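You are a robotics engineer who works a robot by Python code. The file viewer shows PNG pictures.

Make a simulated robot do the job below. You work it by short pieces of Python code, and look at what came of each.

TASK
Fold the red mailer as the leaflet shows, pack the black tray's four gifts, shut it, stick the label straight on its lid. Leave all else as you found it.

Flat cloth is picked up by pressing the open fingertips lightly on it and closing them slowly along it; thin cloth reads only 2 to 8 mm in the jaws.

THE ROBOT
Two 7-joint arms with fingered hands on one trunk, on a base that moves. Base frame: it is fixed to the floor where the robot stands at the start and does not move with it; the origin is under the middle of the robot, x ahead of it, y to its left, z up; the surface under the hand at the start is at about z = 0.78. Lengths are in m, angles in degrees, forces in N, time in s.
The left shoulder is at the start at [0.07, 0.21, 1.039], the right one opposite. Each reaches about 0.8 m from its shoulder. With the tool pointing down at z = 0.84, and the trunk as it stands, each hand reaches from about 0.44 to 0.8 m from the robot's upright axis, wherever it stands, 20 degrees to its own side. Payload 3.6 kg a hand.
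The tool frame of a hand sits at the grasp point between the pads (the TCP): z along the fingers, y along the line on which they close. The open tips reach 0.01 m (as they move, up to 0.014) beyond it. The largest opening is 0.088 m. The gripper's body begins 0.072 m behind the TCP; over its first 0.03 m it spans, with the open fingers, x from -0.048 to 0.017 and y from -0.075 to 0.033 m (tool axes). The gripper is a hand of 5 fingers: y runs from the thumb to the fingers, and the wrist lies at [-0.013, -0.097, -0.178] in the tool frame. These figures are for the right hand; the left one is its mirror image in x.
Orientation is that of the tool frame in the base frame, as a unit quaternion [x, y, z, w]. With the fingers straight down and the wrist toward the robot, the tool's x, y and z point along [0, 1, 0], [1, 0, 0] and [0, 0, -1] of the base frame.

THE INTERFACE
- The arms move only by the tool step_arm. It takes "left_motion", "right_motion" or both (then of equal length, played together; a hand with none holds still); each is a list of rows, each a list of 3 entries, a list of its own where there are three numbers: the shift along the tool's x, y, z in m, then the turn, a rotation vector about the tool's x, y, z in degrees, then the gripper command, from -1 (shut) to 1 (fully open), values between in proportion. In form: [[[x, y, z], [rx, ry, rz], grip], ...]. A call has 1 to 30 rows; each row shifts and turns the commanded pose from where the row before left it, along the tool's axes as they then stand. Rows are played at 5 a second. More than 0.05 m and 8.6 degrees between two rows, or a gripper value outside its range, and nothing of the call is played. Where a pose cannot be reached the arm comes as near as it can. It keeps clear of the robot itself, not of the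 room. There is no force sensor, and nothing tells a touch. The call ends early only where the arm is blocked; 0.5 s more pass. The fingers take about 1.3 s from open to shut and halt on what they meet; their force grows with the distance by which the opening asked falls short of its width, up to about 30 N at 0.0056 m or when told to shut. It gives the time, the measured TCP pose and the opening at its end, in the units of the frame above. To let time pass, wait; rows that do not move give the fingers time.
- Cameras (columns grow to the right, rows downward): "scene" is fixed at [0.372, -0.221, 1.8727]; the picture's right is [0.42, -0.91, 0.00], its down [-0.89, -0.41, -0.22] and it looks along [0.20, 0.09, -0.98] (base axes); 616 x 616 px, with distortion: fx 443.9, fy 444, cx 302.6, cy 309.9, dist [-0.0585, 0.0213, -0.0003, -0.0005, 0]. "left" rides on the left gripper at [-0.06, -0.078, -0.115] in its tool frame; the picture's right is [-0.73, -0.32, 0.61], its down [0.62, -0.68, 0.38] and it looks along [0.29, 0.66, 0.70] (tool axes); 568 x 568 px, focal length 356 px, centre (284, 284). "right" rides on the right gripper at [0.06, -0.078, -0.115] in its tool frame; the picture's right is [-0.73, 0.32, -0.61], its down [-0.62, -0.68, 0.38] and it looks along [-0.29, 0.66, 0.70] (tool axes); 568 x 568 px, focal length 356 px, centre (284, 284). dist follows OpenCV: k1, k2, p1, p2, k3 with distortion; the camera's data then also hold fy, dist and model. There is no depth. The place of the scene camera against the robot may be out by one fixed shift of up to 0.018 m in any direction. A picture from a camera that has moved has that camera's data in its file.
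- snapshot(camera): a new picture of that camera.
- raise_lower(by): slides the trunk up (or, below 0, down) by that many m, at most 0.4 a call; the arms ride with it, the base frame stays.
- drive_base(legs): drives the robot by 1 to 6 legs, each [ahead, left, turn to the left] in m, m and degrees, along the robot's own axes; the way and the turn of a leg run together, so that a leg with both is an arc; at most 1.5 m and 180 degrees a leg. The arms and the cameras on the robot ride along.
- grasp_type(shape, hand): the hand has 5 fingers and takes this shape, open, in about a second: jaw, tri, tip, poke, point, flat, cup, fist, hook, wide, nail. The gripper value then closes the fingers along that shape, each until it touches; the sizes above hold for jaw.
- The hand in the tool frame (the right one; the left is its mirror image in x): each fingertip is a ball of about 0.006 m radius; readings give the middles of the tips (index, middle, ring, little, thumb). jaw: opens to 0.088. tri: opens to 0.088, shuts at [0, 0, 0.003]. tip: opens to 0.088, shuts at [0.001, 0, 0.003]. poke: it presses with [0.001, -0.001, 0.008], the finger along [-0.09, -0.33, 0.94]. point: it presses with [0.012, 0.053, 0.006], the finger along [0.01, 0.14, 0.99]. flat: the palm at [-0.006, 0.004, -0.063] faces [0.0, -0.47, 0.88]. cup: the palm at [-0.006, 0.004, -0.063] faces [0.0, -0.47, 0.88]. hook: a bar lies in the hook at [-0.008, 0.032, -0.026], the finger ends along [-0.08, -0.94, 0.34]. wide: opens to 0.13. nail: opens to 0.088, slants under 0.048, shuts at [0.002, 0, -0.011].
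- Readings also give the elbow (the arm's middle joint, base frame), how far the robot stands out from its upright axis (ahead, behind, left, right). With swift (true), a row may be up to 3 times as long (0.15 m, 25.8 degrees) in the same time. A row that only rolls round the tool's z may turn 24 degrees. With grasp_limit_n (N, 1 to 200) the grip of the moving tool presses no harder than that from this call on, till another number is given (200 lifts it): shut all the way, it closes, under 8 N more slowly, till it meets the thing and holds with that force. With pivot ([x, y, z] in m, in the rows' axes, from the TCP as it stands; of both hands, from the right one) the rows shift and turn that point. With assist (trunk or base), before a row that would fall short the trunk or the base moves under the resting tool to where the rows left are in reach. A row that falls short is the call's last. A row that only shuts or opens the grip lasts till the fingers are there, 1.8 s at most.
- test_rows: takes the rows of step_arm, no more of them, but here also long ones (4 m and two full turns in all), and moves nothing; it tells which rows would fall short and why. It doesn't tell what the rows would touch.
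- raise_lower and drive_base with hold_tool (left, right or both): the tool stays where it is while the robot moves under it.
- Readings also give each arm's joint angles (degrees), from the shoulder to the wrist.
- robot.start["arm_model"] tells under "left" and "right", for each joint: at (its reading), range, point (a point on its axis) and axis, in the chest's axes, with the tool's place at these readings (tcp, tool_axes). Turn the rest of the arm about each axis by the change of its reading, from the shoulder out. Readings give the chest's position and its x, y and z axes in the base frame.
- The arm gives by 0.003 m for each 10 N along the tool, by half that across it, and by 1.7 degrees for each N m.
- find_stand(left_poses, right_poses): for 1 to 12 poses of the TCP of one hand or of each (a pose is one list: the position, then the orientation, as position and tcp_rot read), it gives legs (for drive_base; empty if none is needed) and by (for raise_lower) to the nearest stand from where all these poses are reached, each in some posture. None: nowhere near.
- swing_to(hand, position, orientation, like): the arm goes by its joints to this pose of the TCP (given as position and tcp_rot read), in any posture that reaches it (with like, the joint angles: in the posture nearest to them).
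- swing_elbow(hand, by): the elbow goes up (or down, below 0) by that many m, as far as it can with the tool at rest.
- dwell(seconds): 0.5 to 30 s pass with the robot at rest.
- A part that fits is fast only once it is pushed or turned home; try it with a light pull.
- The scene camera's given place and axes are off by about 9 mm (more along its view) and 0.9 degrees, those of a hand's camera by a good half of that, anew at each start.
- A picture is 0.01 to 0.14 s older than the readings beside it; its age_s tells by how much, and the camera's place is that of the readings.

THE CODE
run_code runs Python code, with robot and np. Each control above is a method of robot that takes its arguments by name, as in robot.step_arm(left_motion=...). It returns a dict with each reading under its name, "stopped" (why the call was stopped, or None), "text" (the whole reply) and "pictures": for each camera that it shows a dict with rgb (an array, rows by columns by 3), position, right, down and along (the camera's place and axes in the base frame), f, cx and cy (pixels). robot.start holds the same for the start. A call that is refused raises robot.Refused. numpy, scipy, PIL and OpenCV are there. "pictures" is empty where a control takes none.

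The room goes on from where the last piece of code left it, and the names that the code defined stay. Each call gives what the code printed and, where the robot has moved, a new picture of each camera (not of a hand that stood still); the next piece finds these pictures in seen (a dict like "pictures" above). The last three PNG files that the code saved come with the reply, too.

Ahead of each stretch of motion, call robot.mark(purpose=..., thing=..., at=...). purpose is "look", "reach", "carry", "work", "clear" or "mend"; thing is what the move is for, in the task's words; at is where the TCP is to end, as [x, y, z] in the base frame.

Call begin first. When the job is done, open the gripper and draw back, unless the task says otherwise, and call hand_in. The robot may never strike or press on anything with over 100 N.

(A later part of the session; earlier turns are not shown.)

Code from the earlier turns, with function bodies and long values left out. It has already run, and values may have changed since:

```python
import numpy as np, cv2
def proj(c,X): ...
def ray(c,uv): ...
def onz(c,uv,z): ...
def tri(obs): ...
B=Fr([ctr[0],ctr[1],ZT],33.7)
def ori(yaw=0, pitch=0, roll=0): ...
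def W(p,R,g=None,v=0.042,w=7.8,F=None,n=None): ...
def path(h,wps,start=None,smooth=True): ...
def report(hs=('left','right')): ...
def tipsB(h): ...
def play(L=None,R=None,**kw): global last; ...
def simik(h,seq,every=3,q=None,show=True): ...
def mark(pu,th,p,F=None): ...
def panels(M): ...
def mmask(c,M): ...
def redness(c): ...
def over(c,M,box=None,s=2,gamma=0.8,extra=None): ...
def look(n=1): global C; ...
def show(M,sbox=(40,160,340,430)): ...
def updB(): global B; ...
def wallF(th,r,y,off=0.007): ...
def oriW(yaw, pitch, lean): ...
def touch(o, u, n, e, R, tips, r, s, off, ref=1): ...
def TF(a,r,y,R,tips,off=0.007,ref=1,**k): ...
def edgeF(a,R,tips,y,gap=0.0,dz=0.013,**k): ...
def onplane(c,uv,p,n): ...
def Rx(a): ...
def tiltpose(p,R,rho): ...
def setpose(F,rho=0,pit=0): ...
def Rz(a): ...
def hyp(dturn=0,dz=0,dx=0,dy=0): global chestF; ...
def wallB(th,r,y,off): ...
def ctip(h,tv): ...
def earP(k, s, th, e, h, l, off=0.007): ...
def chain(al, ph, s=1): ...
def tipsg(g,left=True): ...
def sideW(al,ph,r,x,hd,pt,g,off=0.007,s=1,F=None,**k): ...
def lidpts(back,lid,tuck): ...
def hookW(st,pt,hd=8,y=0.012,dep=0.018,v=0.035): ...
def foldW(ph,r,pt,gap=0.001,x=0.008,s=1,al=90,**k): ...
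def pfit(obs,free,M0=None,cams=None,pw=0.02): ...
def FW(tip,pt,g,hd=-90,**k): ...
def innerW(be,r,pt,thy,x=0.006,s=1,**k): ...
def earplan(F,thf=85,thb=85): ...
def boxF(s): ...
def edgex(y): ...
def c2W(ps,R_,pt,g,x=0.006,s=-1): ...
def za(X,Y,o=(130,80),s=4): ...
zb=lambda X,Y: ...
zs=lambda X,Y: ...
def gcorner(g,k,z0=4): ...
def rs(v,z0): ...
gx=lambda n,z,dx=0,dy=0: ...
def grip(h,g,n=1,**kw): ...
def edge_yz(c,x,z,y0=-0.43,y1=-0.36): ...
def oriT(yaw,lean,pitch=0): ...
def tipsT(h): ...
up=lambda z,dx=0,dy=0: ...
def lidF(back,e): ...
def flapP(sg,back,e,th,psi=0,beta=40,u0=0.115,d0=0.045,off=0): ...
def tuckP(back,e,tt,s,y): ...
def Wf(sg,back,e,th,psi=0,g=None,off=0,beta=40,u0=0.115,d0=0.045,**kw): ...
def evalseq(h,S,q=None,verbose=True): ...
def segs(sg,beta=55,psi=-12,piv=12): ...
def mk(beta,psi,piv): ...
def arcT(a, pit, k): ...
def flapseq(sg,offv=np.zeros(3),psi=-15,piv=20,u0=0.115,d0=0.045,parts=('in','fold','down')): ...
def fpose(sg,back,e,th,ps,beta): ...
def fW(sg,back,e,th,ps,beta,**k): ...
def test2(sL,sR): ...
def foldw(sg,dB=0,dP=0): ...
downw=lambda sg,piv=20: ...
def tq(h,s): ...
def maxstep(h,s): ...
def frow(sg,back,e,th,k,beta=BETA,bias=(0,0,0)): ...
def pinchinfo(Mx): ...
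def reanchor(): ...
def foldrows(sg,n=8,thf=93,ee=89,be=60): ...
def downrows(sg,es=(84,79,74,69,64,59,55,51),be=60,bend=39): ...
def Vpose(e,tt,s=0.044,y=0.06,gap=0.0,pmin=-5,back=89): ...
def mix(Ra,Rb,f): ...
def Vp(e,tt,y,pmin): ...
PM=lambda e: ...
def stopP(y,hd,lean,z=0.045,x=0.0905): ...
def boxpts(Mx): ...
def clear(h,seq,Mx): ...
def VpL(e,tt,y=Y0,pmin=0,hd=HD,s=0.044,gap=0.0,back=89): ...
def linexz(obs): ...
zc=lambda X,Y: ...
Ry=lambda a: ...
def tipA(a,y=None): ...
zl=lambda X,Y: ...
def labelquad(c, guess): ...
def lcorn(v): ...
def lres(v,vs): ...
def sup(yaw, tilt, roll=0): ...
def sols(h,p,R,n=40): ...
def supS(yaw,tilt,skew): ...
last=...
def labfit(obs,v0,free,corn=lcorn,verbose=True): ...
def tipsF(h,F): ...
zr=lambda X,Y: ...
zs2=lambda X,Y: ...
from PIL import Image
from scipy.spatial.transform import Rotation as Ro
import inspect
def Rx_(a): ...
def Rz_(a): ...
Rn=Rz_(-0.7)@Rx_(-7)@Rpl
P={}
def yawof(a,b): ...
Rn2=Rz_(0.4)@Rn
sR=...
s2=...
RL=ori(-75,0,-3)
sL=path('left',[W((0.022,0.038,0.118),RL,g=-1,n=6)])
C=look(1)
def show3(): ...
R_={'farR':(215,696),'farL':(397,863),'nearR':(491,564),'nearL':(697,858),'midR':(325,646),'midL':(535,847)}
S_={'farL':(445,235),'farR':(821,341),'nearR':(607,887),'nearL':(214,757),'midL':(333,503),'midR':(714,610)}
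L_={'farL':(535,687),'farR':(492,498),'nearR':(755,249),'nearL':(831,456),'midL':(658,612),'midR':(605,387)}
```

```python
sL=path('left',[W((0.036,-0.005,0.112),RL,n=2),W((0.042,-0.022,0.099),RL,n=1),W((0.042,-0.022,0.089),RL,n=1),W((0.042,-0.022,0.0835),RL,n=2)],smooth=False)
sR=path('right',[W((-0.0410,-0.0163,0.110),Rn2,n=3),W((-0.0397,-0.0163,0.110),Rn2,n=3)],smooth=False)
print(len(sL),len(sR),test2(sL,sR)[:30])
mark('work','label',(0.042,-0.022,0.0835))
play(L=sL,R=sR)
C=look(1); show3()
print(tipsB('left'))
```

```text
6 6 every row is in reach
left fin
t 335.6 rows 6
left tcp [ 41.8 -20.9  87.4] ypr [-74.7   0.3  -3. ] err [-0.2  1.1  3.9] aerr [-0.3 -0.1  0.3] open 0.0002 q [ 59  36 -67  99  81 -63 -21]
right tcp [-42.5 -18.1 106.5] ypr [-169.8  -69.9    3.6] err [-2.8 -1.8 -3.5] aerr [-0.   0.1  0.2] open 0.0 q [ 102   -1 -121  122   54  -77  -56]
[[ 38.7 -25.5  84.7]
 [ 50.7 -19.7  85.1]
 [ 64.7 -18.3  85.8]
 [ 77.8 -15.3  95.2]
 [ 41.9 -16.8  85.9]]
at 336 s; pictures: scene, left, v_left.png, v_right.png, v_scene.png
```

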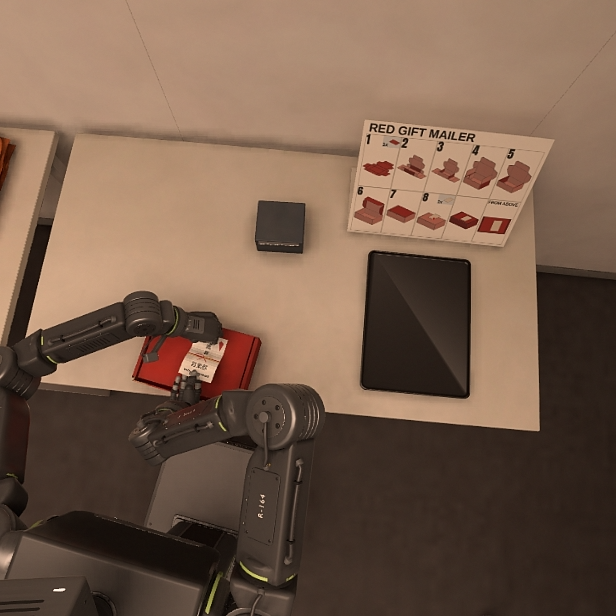

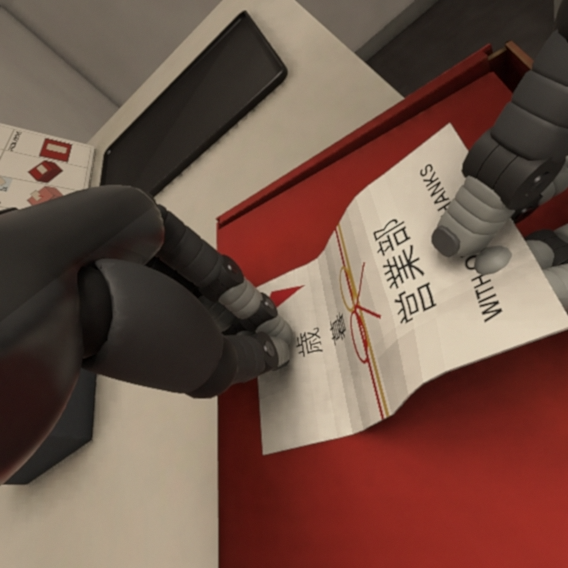

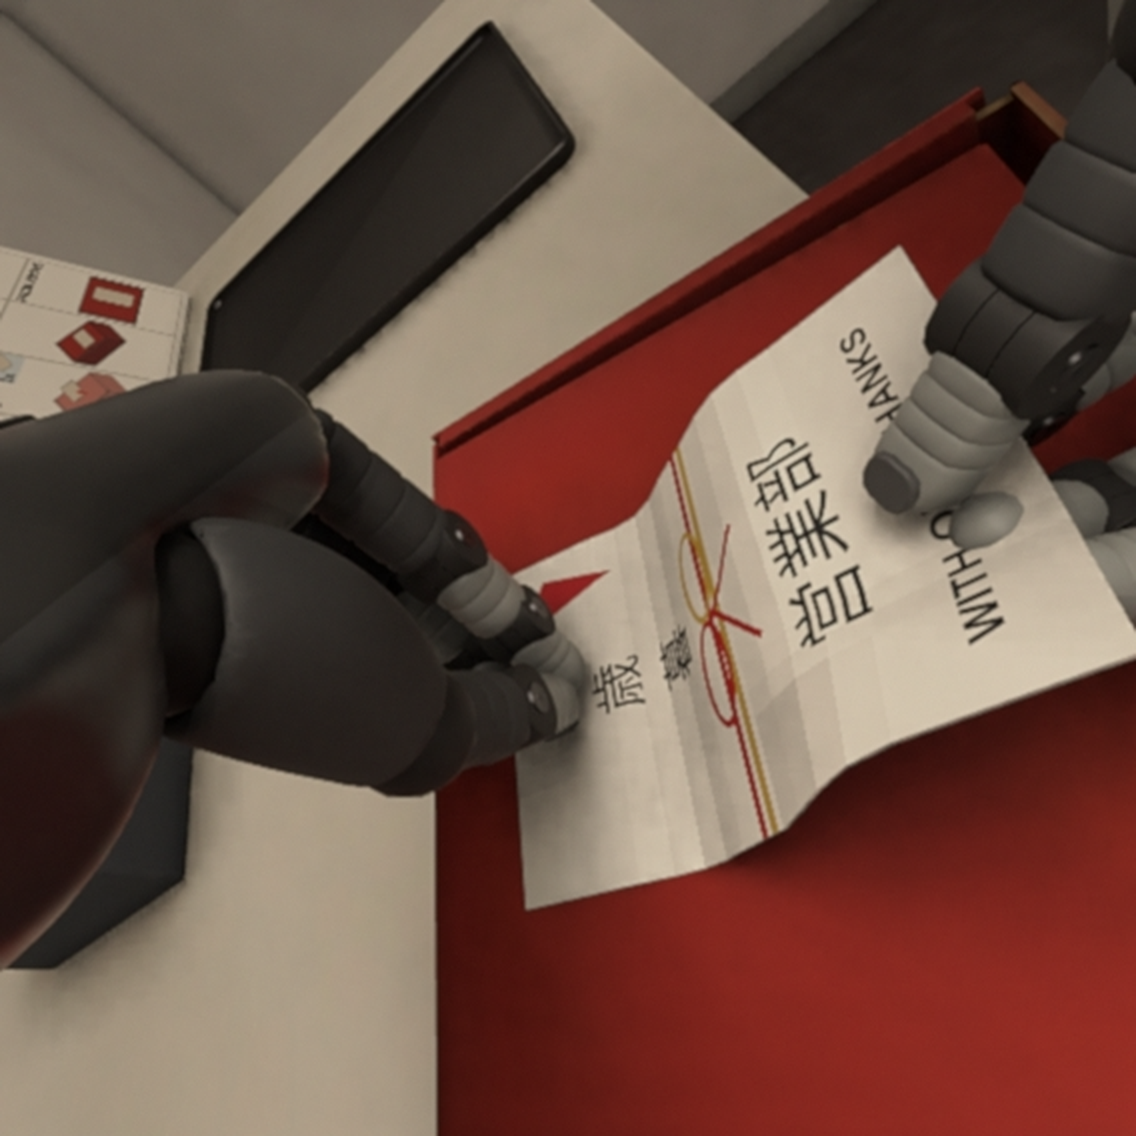

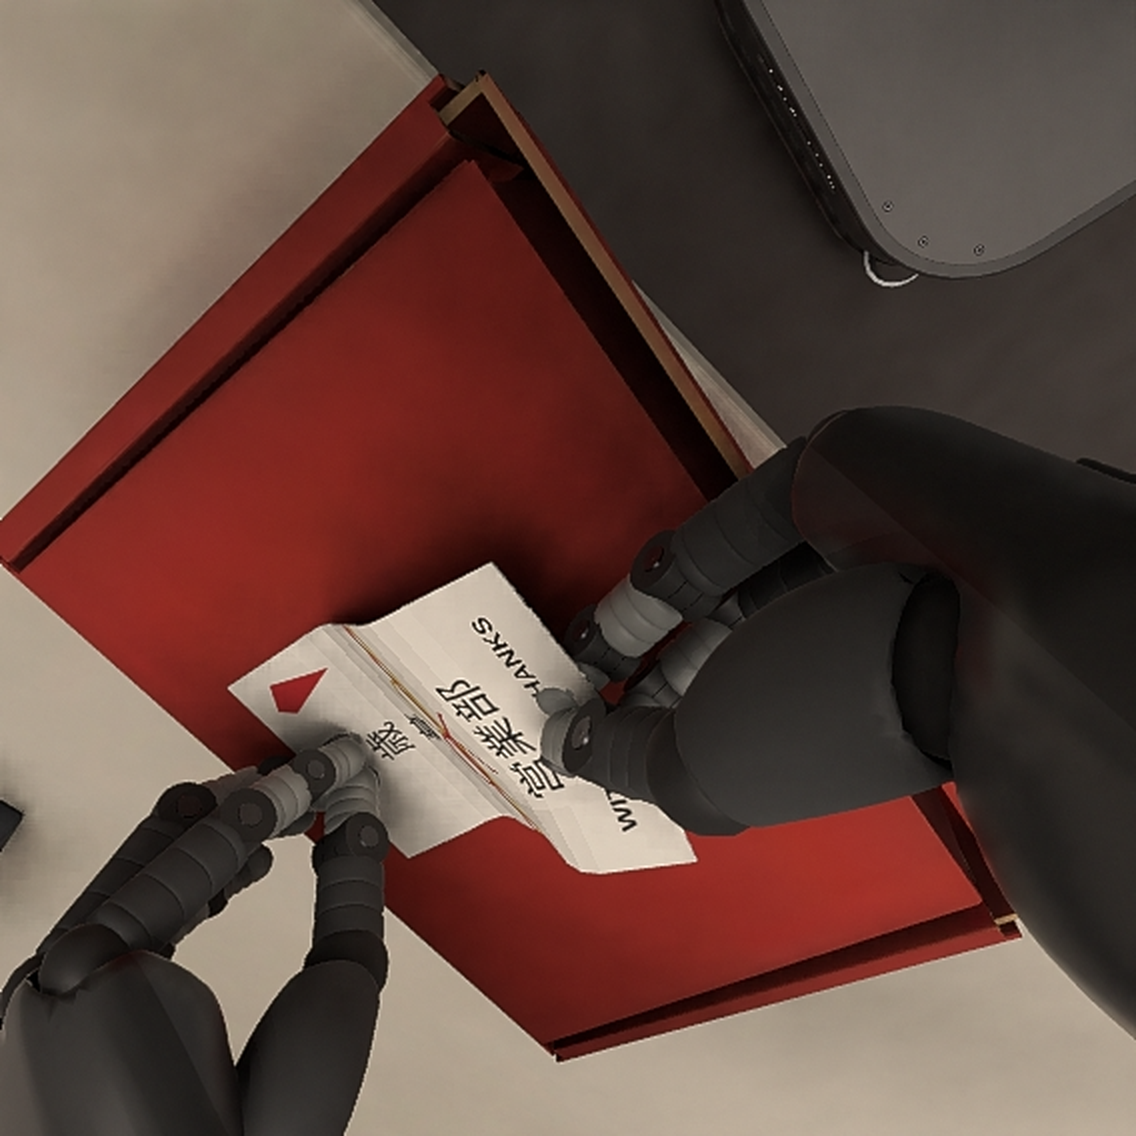

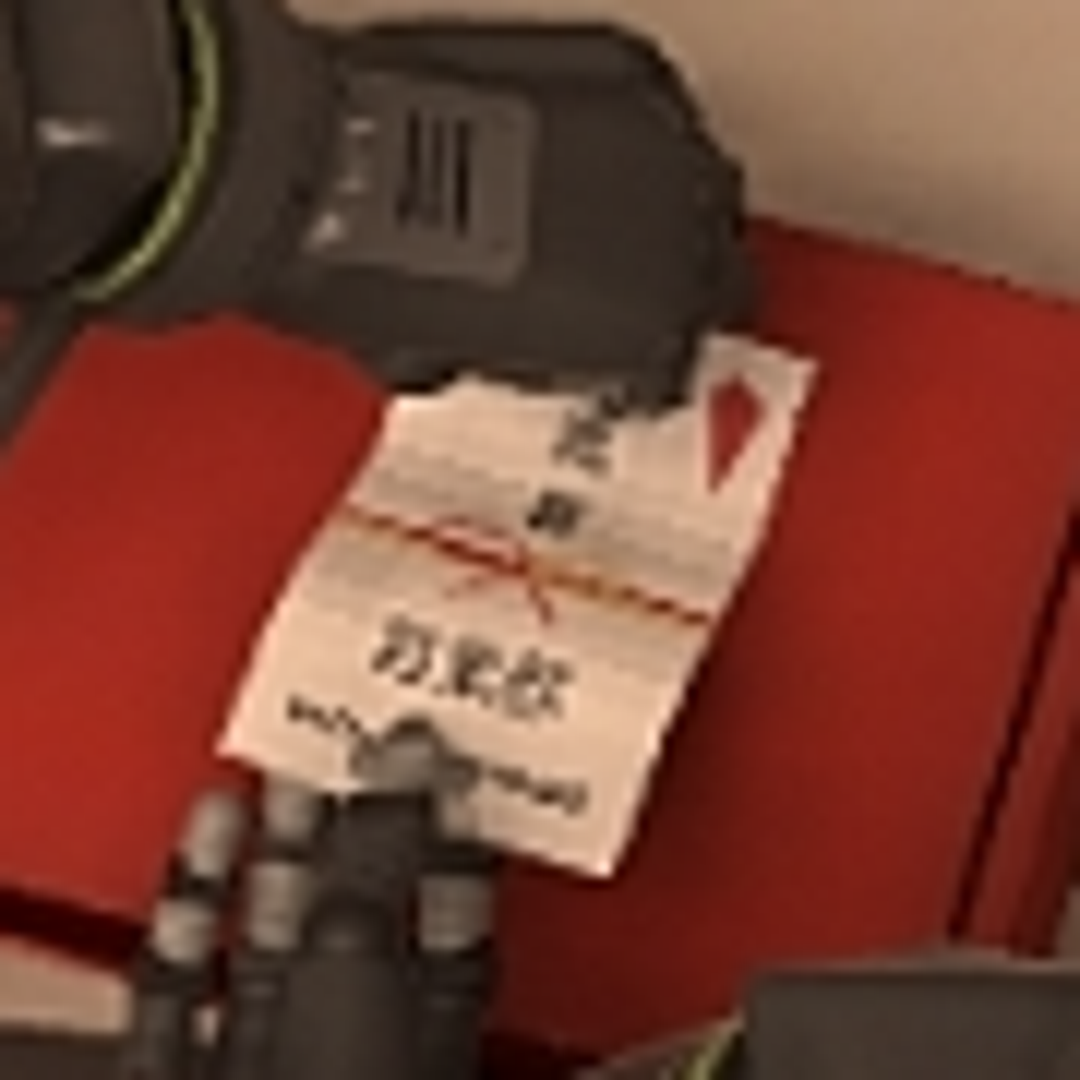

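```python
def oz(cam,X,Y,z,o=(0,0),s=2):
    zt=B.w(np.array([0,0,z]))[2]
    return B.l(onz(C[cam],za(X,Y,o,s),zt))*1000
for nm,cam,X,Y,z in [('farR','right',228,687,.078),('farL','right',410,857,.078),('lidBR','right',19,571,.078),('lidBL','right',551,1044,.078),
   ('farL','left',527,910,.078),('far','left',516,760,.078),('lidB1','left',437,820,.078),('lidB2','left',438,1130,.078),('lidBR','left',435,452,.078),('L1','left',690,874,.078)]:
    print(nm,cam,np.round(oz(cam,X,Y,z),1))
```

```text
farR right [ 55.3 -57.5  78. ]
farL right [55.1 19.4 78. ]
lidBR right [  77.  -115.1   78. ]
lidBL right [ 75.7 119.7  78. ]
farL left [56.1 18.6 78. ]
far left [ 56.1 -11.7  78. ]
lidB1 left [79.7 -4.5 78. ]
lidB2 left [80.  51.5 78. ]
lidBR left [  79.2 -119.5   78. ]
L1 left [20.3 19.3 78. ]
at 336 s; pictures: none, as the robot has not moved
```

```python
Rw=Rz_(8)@Ro.from_euler('y',10,degrees=True).as_matrix()@Rn2
sR=path('right',[W((-0.0397,-0.0163,0.1115),Rn2,g=-0.72,n=1),W((-0.0410,-0.0163,0.1140),Rn2,g=-0.72,n=1),W((-0.052,-0.018,0.1165),Rn2,n=1),W((-0.072,-0.021,0.120),Rn2,n=1),W((-0.092,-0.040,0.128),mix(Rn2,Rw,0.3),n=1),W((-0.105,-0.075,0.142),mix(Rn2,Rw,0.7),n=1),W((-0.108,-0.105,0.152),Rw,n=1)],smooth=False)
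print(tq('right',sR)[:30]); simik('right',sR,1)
print([round(r[2],2) for r in sR])
```

```text
right hand would fall short: r
0 [ 107.   -3. -123.  122.   57.  -72.  -55.] e0.0 a0.0 m8 elb [ -79. -230.  439.] wr [-176.  -18.  262.]
1 [ 109.   -5. -124.  122.   58.  -70.  -53.] e0.0 a0.0 m10 elb [ -83. -223.  450.] wr [-177.  -18.  265.]
2 [ 111.   -6. -124.  124.   59.  -70.  -50.] e0.0 a0.0 m11 elb [ -87. -215.  460.] wr [-188.  -19.  267.]
3 [ 113.   -9. -124.  127.   60.  -70.  -46.] e0.0 a0.0 m10 elb [ -94. -202.  472.] wr [-208.  -22.  271.]
4 [ 116.   -5. -123.  134.   60.  -68.  -46.] e0.0 a0.0 m10 elb [ -97. -219.  487.] wr [-220.  -46.  286.]
5 [ 119.    4. -124.  142.   61.  -65.  -51.] e0.0 a0.0 m2 elb [ -99. -267.  504.] wr [-221.  -87.  308.]
6 [ 120.   14. -124.  144.   62.  -63.  -59.] e19.1 a2.8 m0 elb [-104. -322.  507.] wr [-202. -115.  325.]
min margin 0.0 bad 1
[-0.72, -0.72, -0.72, -0.72, -0.72, -0.72, -0.72]
at 336 s; pictures: scene
```

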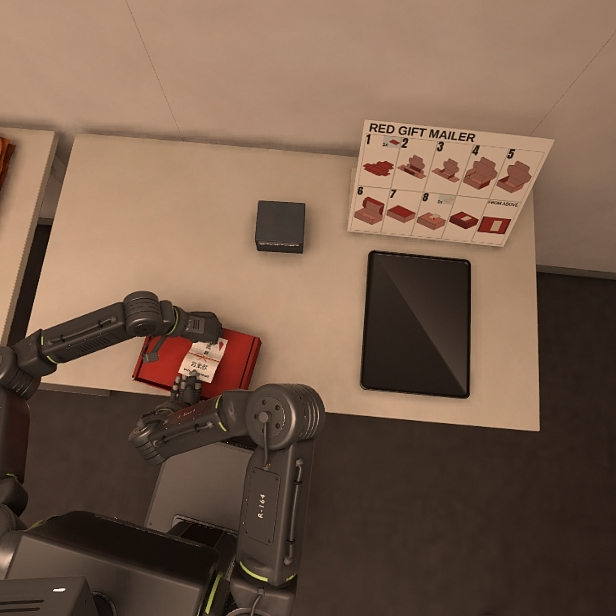

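```python
sR=path('right',[W((-0.0397,-0.0163,0.1115),Rn2,g=-0.72,n=1),W((-0.0405,-0.0163,0.1135),Rn2,g=-0.72,n=1),W((-0.048,-0.017,0.1155),Rn2,n=1),W((-0.063,-0.019,0.118),Rn2,n=1),W((-0.082,-0.024,0.122),Rn2,n=1)],smooth=False)
print(tq('right',sR)[:30])
mark('clear','label',(-0.082,-0.024,0.122))
play(R=sR)
C=look(1); show3()
```

```text
every row is in reach
right fi
t 337.2 rows 5
right tcp [-85.6 -24.7 120.4] ypr [-169.8  -69.9    3.6] err [-3.6 -0.7 -1.6] aerr [-0.   0.1  0.2] open 0.0104 q [ 105   -4 -119  130   57  -81  -49]
at 337 s; pictures: scene, right, v_left.png, v_right.png, v_scene.png
```

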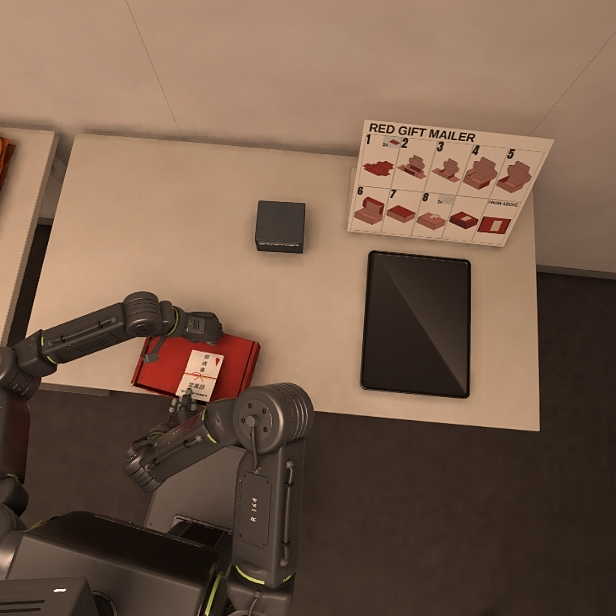

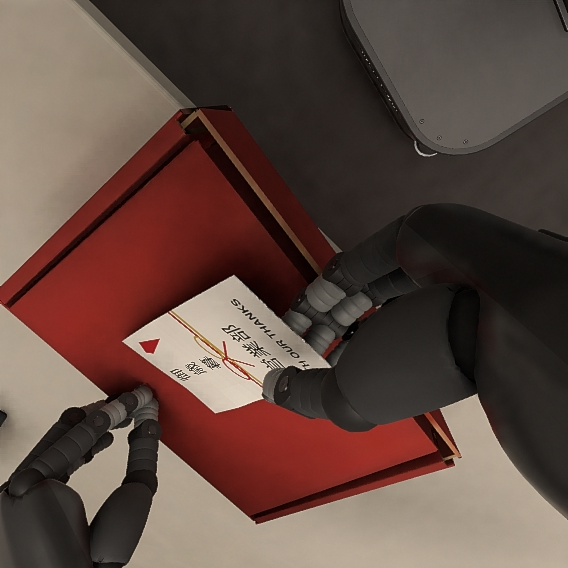

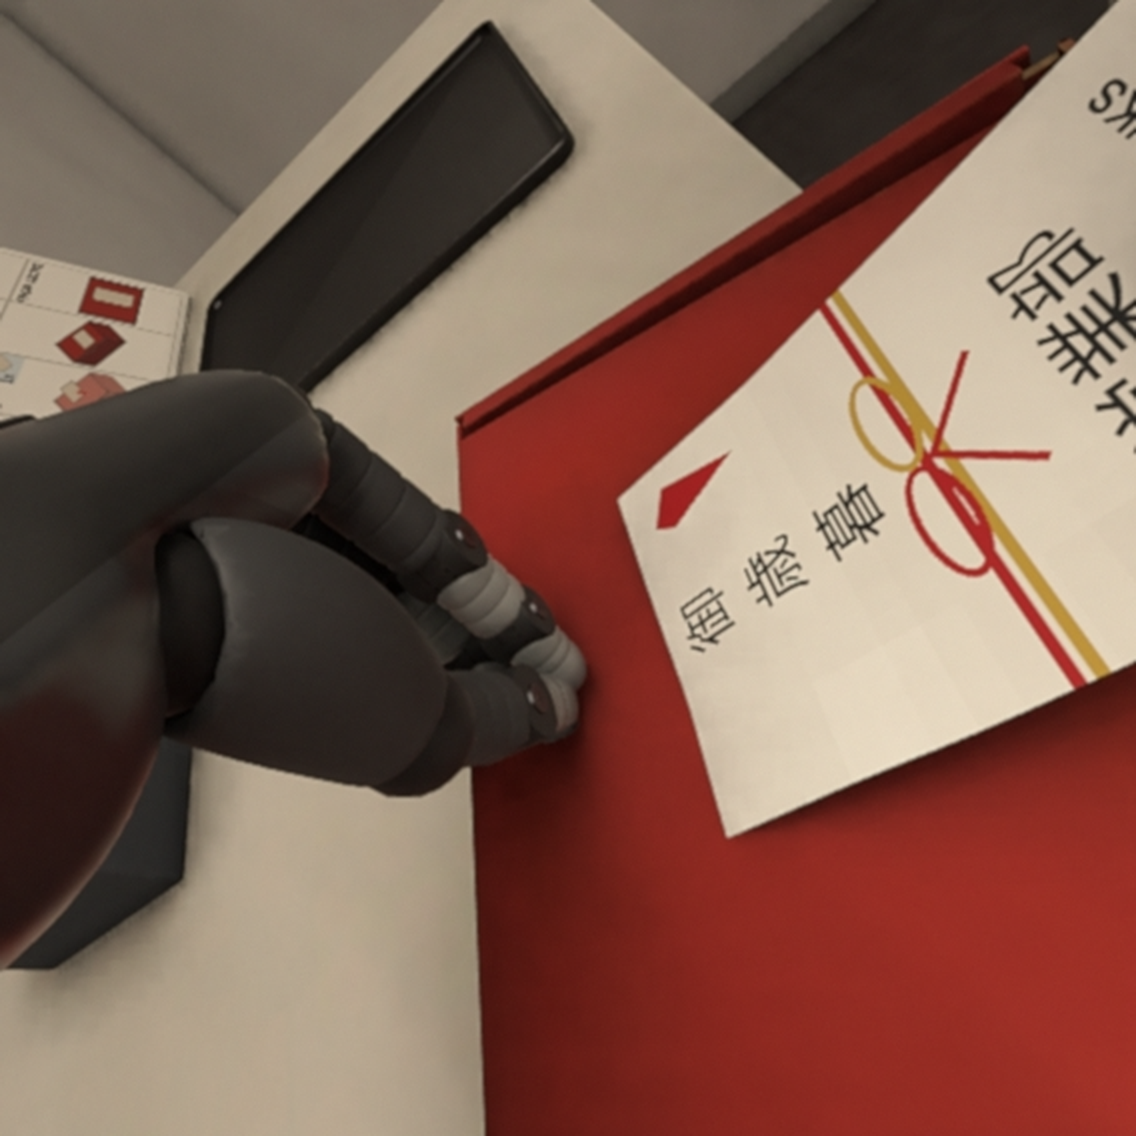

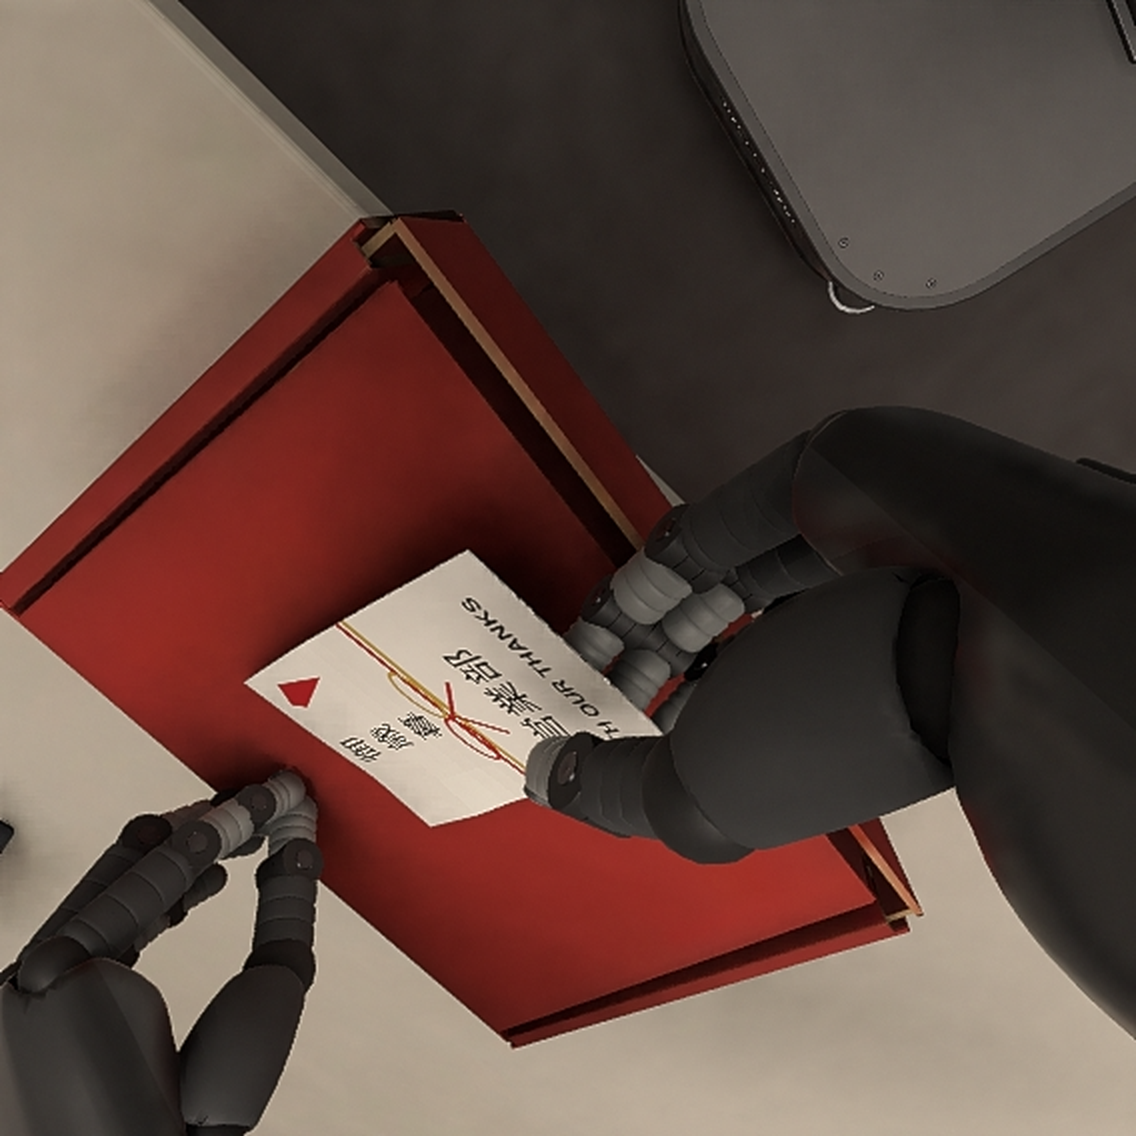

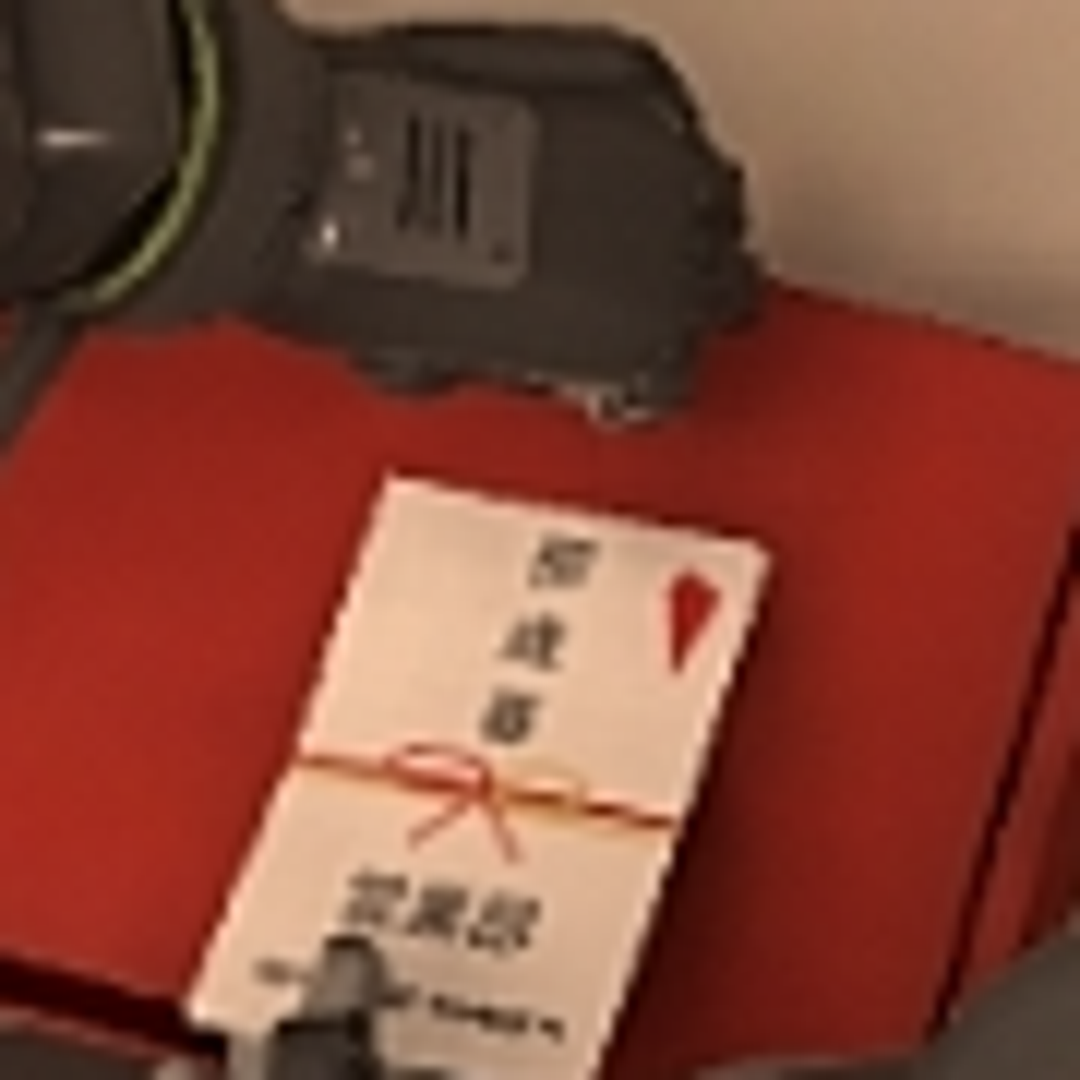

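```python
report()
print(tipsB('left')); print(tipsB('right'))
R_={'farR':(244,682),'farL':(431,827),'nearR':(467,550),'midR':(338,623)}
S_={'farL':(388,472),'farR':(772,548),'nearL':(185,1022),'midL':(297,757),'midR':(675,825)}
L_={'farL':(729,837),'farR':(616,498),'midL':(1090,681),'midR':(828,298)}
for k in ('farR','farL','midR','midL'):
    obs=[]
    if k in R_: obs.append((C['right'],za(*R_[k],(0,0),2)))
    if k in S_: obs.append((C['scene'],za(*S_[k],(160,310),12)))
    if k in L_: obs.append((C['left'],za(*L_[k],(0,0),2)))
    r=tri(obs); P[k]=B.l(r[0])*1000
    print(k,np.round(P[k],1),np.round(r[1],1).tolist())
for nm,cam,X,Y,z in [('lidBR','right',20,613,.078),('lidBL','right',507,1034,.078),('lidFR','right',396,281,.0735),('lidFL','right',874,903,.0735),
   ('lidB1','left',473,800,.078),('lidB2','left',485,1130,.078),('lidBR','left',459,434,.078)]:
    print(nm,cam,np.round(oz(cam,X,Y,z),1))
print(last['text'][:1500] if 'text' in last else last.keys())
```

```text
left tcp [ 42.3 -21.9  85.6] ypr [-74.7   0.3  -3. ] err [0.3 0.1 2.1] aerr [-0.3 -0.1  0.3] open 0.0002 q [ 59  36 -66  99  81 -63 -21]
right tcp [-85.6 -24.7 120.4] ypr [-169.8  -69.9    3.6] err [-3.6 -0.7 -1.6] aerr [-0.   0.1  0.2] open 0.0104 q [ 105   -4 -119  130   57  -81  -49]
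[[ 39.1 -26.5  82.9]
 [ 51.2 -20.7  83.3]
 [ 65.2 -19.3  84. ]
 [ 78.2 -16.3  93.4]
 [ 42.3 -17.7  84.1]]
[[ -85.2  -30.7  107.5]
 [ -88.9  -16.8  107.5]
 [ -93.2   -3.7  107.9]
 [-105.4    8.   107.9]
 [ -78.3  -22.8  131.3]]
farR [ 18.3 -61.7  82.4] [[-0.5, -0.1], [-0.1, 0.1], [-0.3, 0.6]]
farL [12.6 15.  77.5] [[-0.3, -0.5], [-0.1, 0.3], [-1.9, 1.1]]
midR [-38.  -64.1 101. ] [[-0.3, 1.4], [0.1, 0.7], [-2.4, 2.4]]
midL [-44.5  10.8  91.8] [[-0.3, 0.5], [-5.5, 0.7]]
lidBR right [  66.9 -116.7   78. ]
lidBL right [ 64.4 120.   78. ]
lidFR right [ -94.  -116.1   73.5]
lidFL right [-94.2 115.4  73.5]
lidB1 left [68.  -6.2 78. ]
lidB2 left [68.  51.4 78. ]
lidBR left [  68.1 -119.4   78. ]
t: 337.2
left_position: [0.4324, 0.017, 0.8681]
left_tcp_rot: [0.976, 0.214, -0.025, 0.008]
left_opening: 0.0002
left_shape: jaw
left_fingertips: [[-0.0041, 0.0036, 0.0029], [0.009, 0.0012, 0.0018], [0.0228, 0.0035, 0.0004], [0.0357, 0.0041, -0.0097], [0.0012, -0.004, 0.0014]]
left_joint angles: [58.7, 35.5, -66.5, 99.0, 80.9, -63.1, -20.7]
left_elbow: [0.188, 0.3069, 1.021]
right_position: [0.3067, -0.0067, 0.9029]
right_tcp_rot: [0.68, -0.457, 0.351, -0.453]
right_opening: 0.0104
right_shape: jaw
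right_fingertips: [[0.0052, 0.0127, 0.0039], [-0.0091, 0.0122, 0.0025], [-0.0227, 0.0117, 0.0003], [-0.0364, 0.0143, -0.0093], [0.0002, -0.0128, 0.0033]]
right_joint angles: [104.9, -4.1, -118.8, 129.9, 56.6, -80.9, -48.7]
right_elbow: [0.3455, -0.2025, 1.2113]
right joints allow a turn about the tool's z of: [240.0, -20.0]
trunk travel left (down, up): [-0.687, 0.253]
robot x, y, heading: [-0.0461, -0.1097, 10.0]
stands out: [0.549, 0.267, 0.441, 0.269]
chest position: [-0.0413, -0.106, 1.1481]
chest axes: [[0.984, 0.178, -0.0022], [-0.178, 0.984, -0.0007], [0.0021, 0.0011, 1.0]]
at 337 s; pictures: none, as the robot has not moved
```

```python
import cv2
def crop(cam,box,s,name,gamma=1.0,pts=None):
    im=C[cam]['rgb'][box[1]:box[3],box[0]:box[2]].astype(np.float32)/255
    im=(np.clip(im,0,1)**gamma*255).astype(np.uint8)
    im=cv2.resize(im,None,fx=s,fy=s,interpolation=cv2.INTER_CUBIC)
    if pts is not None:
        for p in pts:
            uv=np.array(proj(C[cam],B.w(np.array(p)/1000))).ravel()
            cv2.circle(im,(int((uv[0]-box[0]+.5)*s),int((uv[1]-box[1]+.5)*s)),4,(0,255,0),-1)
    Image.fromarray(im).save(f'/tmp/{name}.png')
crop('right',(200,250,400,430),5.5,'z_r',0.7,tipsB('right'))
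crop('scene',(150,340,240,430),12,'z_s',0.7,tipsB('right'))
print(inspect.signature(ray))
def onsphere(cam,uv,c,r):
    o=np.array(C[cam]['position']); 
    p1=onz(C[cam],uv,0.80); p2=onz(C[cam],uv,0.95)
    a=B.l(p1)*1000; b=B.l(p2)*1000
    ts=np.linspace(0,1,1501); Q=a+ts[:,None]*(b-a); d=np.linalg.norm(Q-c,axis=1)-r
    i=np.where(d[:-1]*d[1:]<0)[0]
    return np.round(Q[i],1)
print('nearR',onsphere('right',za(467,550,(0,0),2),P['midR'],56.5))
print('nearL',onsphere('scene',za(185,1022,(160,310),12),P['midL'],56.5))
```

```text
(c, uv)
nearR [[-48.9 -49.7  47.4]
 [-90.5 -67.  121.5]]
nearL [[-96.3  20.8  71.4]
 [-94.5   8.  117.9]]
at 337 s; pictures: z_r.png, z_s.png
```

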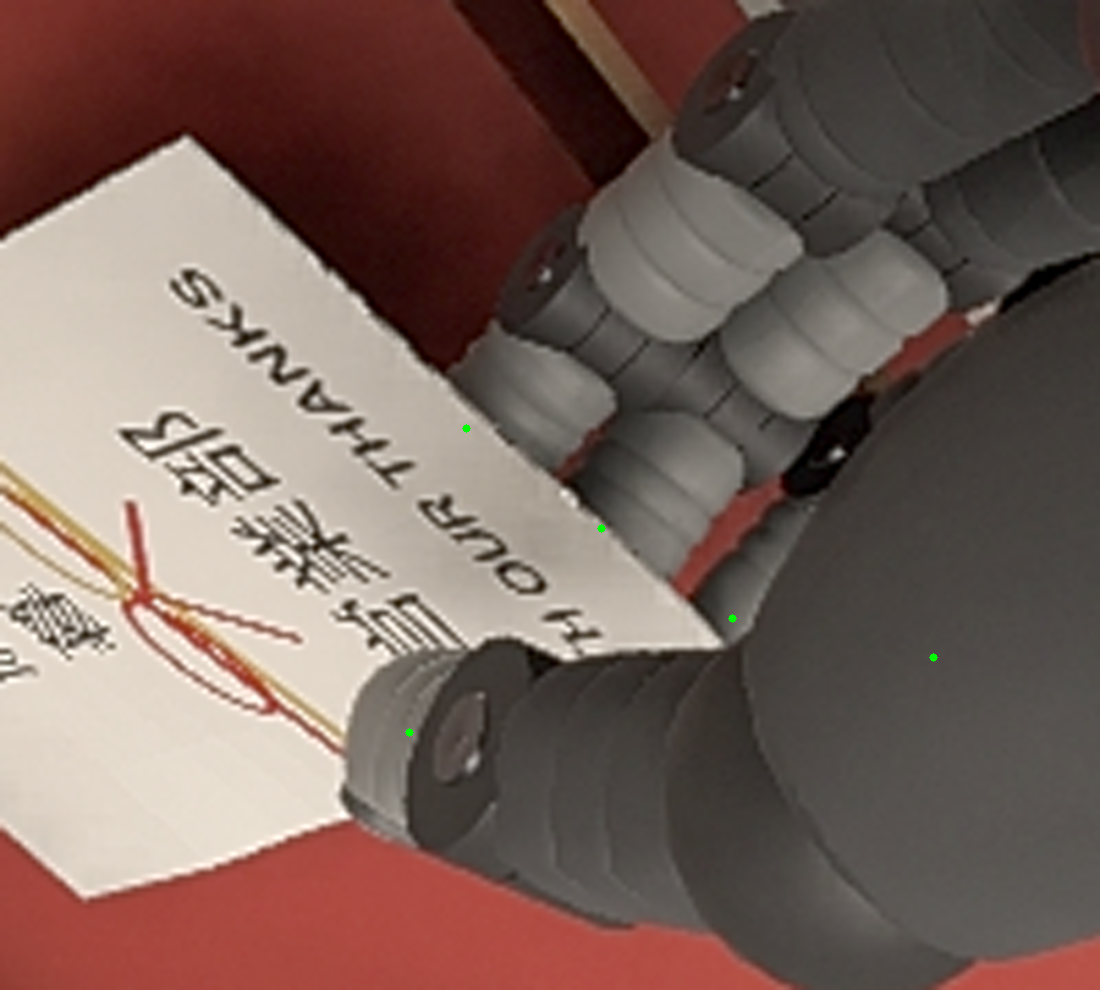

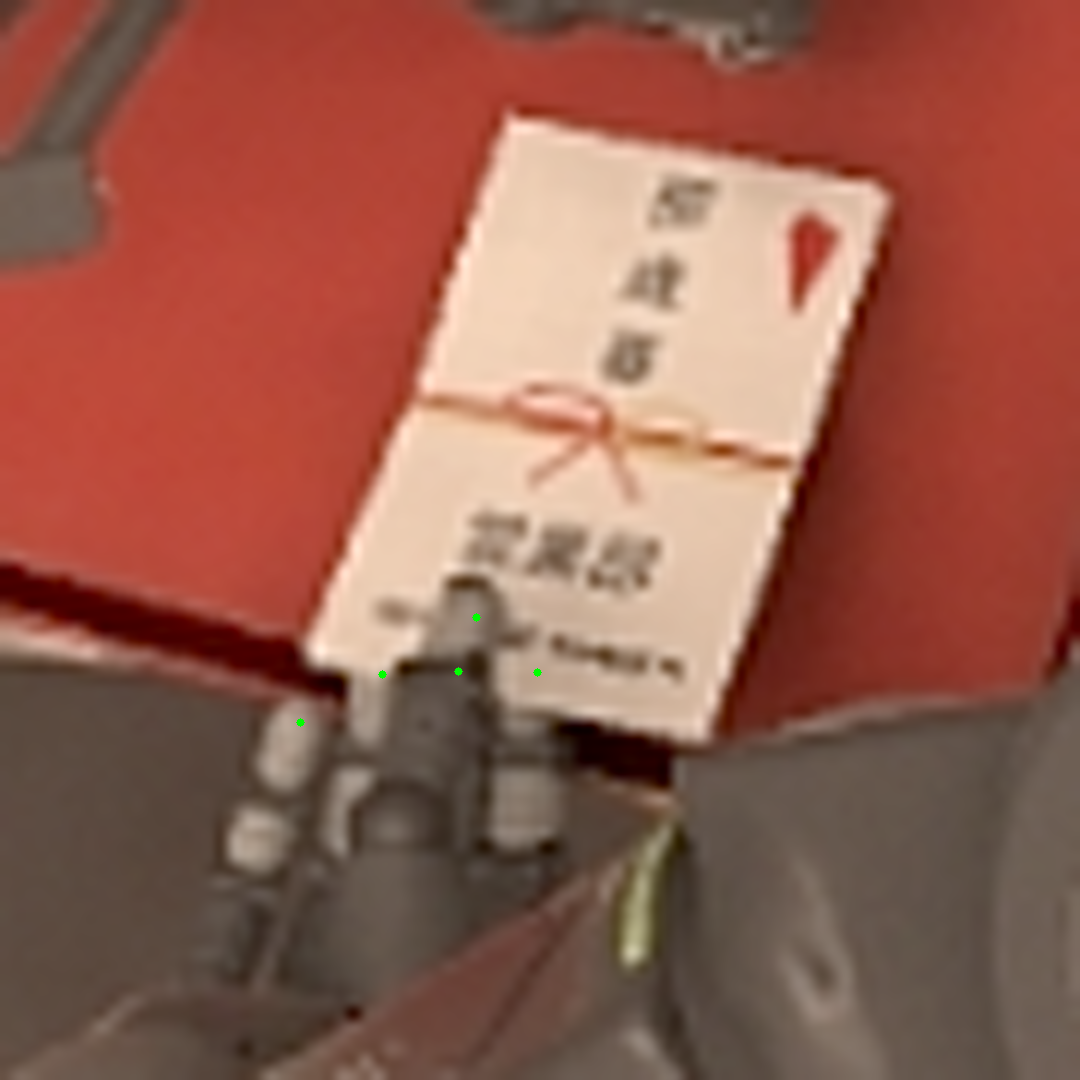

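```python
sR=path('right',[W((-0.072,-0.024,0.131),Rn2,n=3)])
print(tq('right',sR)[:30])
mark('mend','label',(-0.072,-0.024,0.131))
play(R=sR)
C=look(1); show3()
```

```text
every row is in reach
right fi
t 338.6 rows 3
right tcp [-74.4 -27.7 129.1] ypr [-169.8  -69.9    3.6] err [-2.4 -3.7 -1.9] aerr [-0.   0.1  0.2] open 0.0099 q [ 105   -2 -118  129   57  -81  -52]
at 339 s; pictures: scene, right, v_left.png, v_right.png, v_scene.png
```

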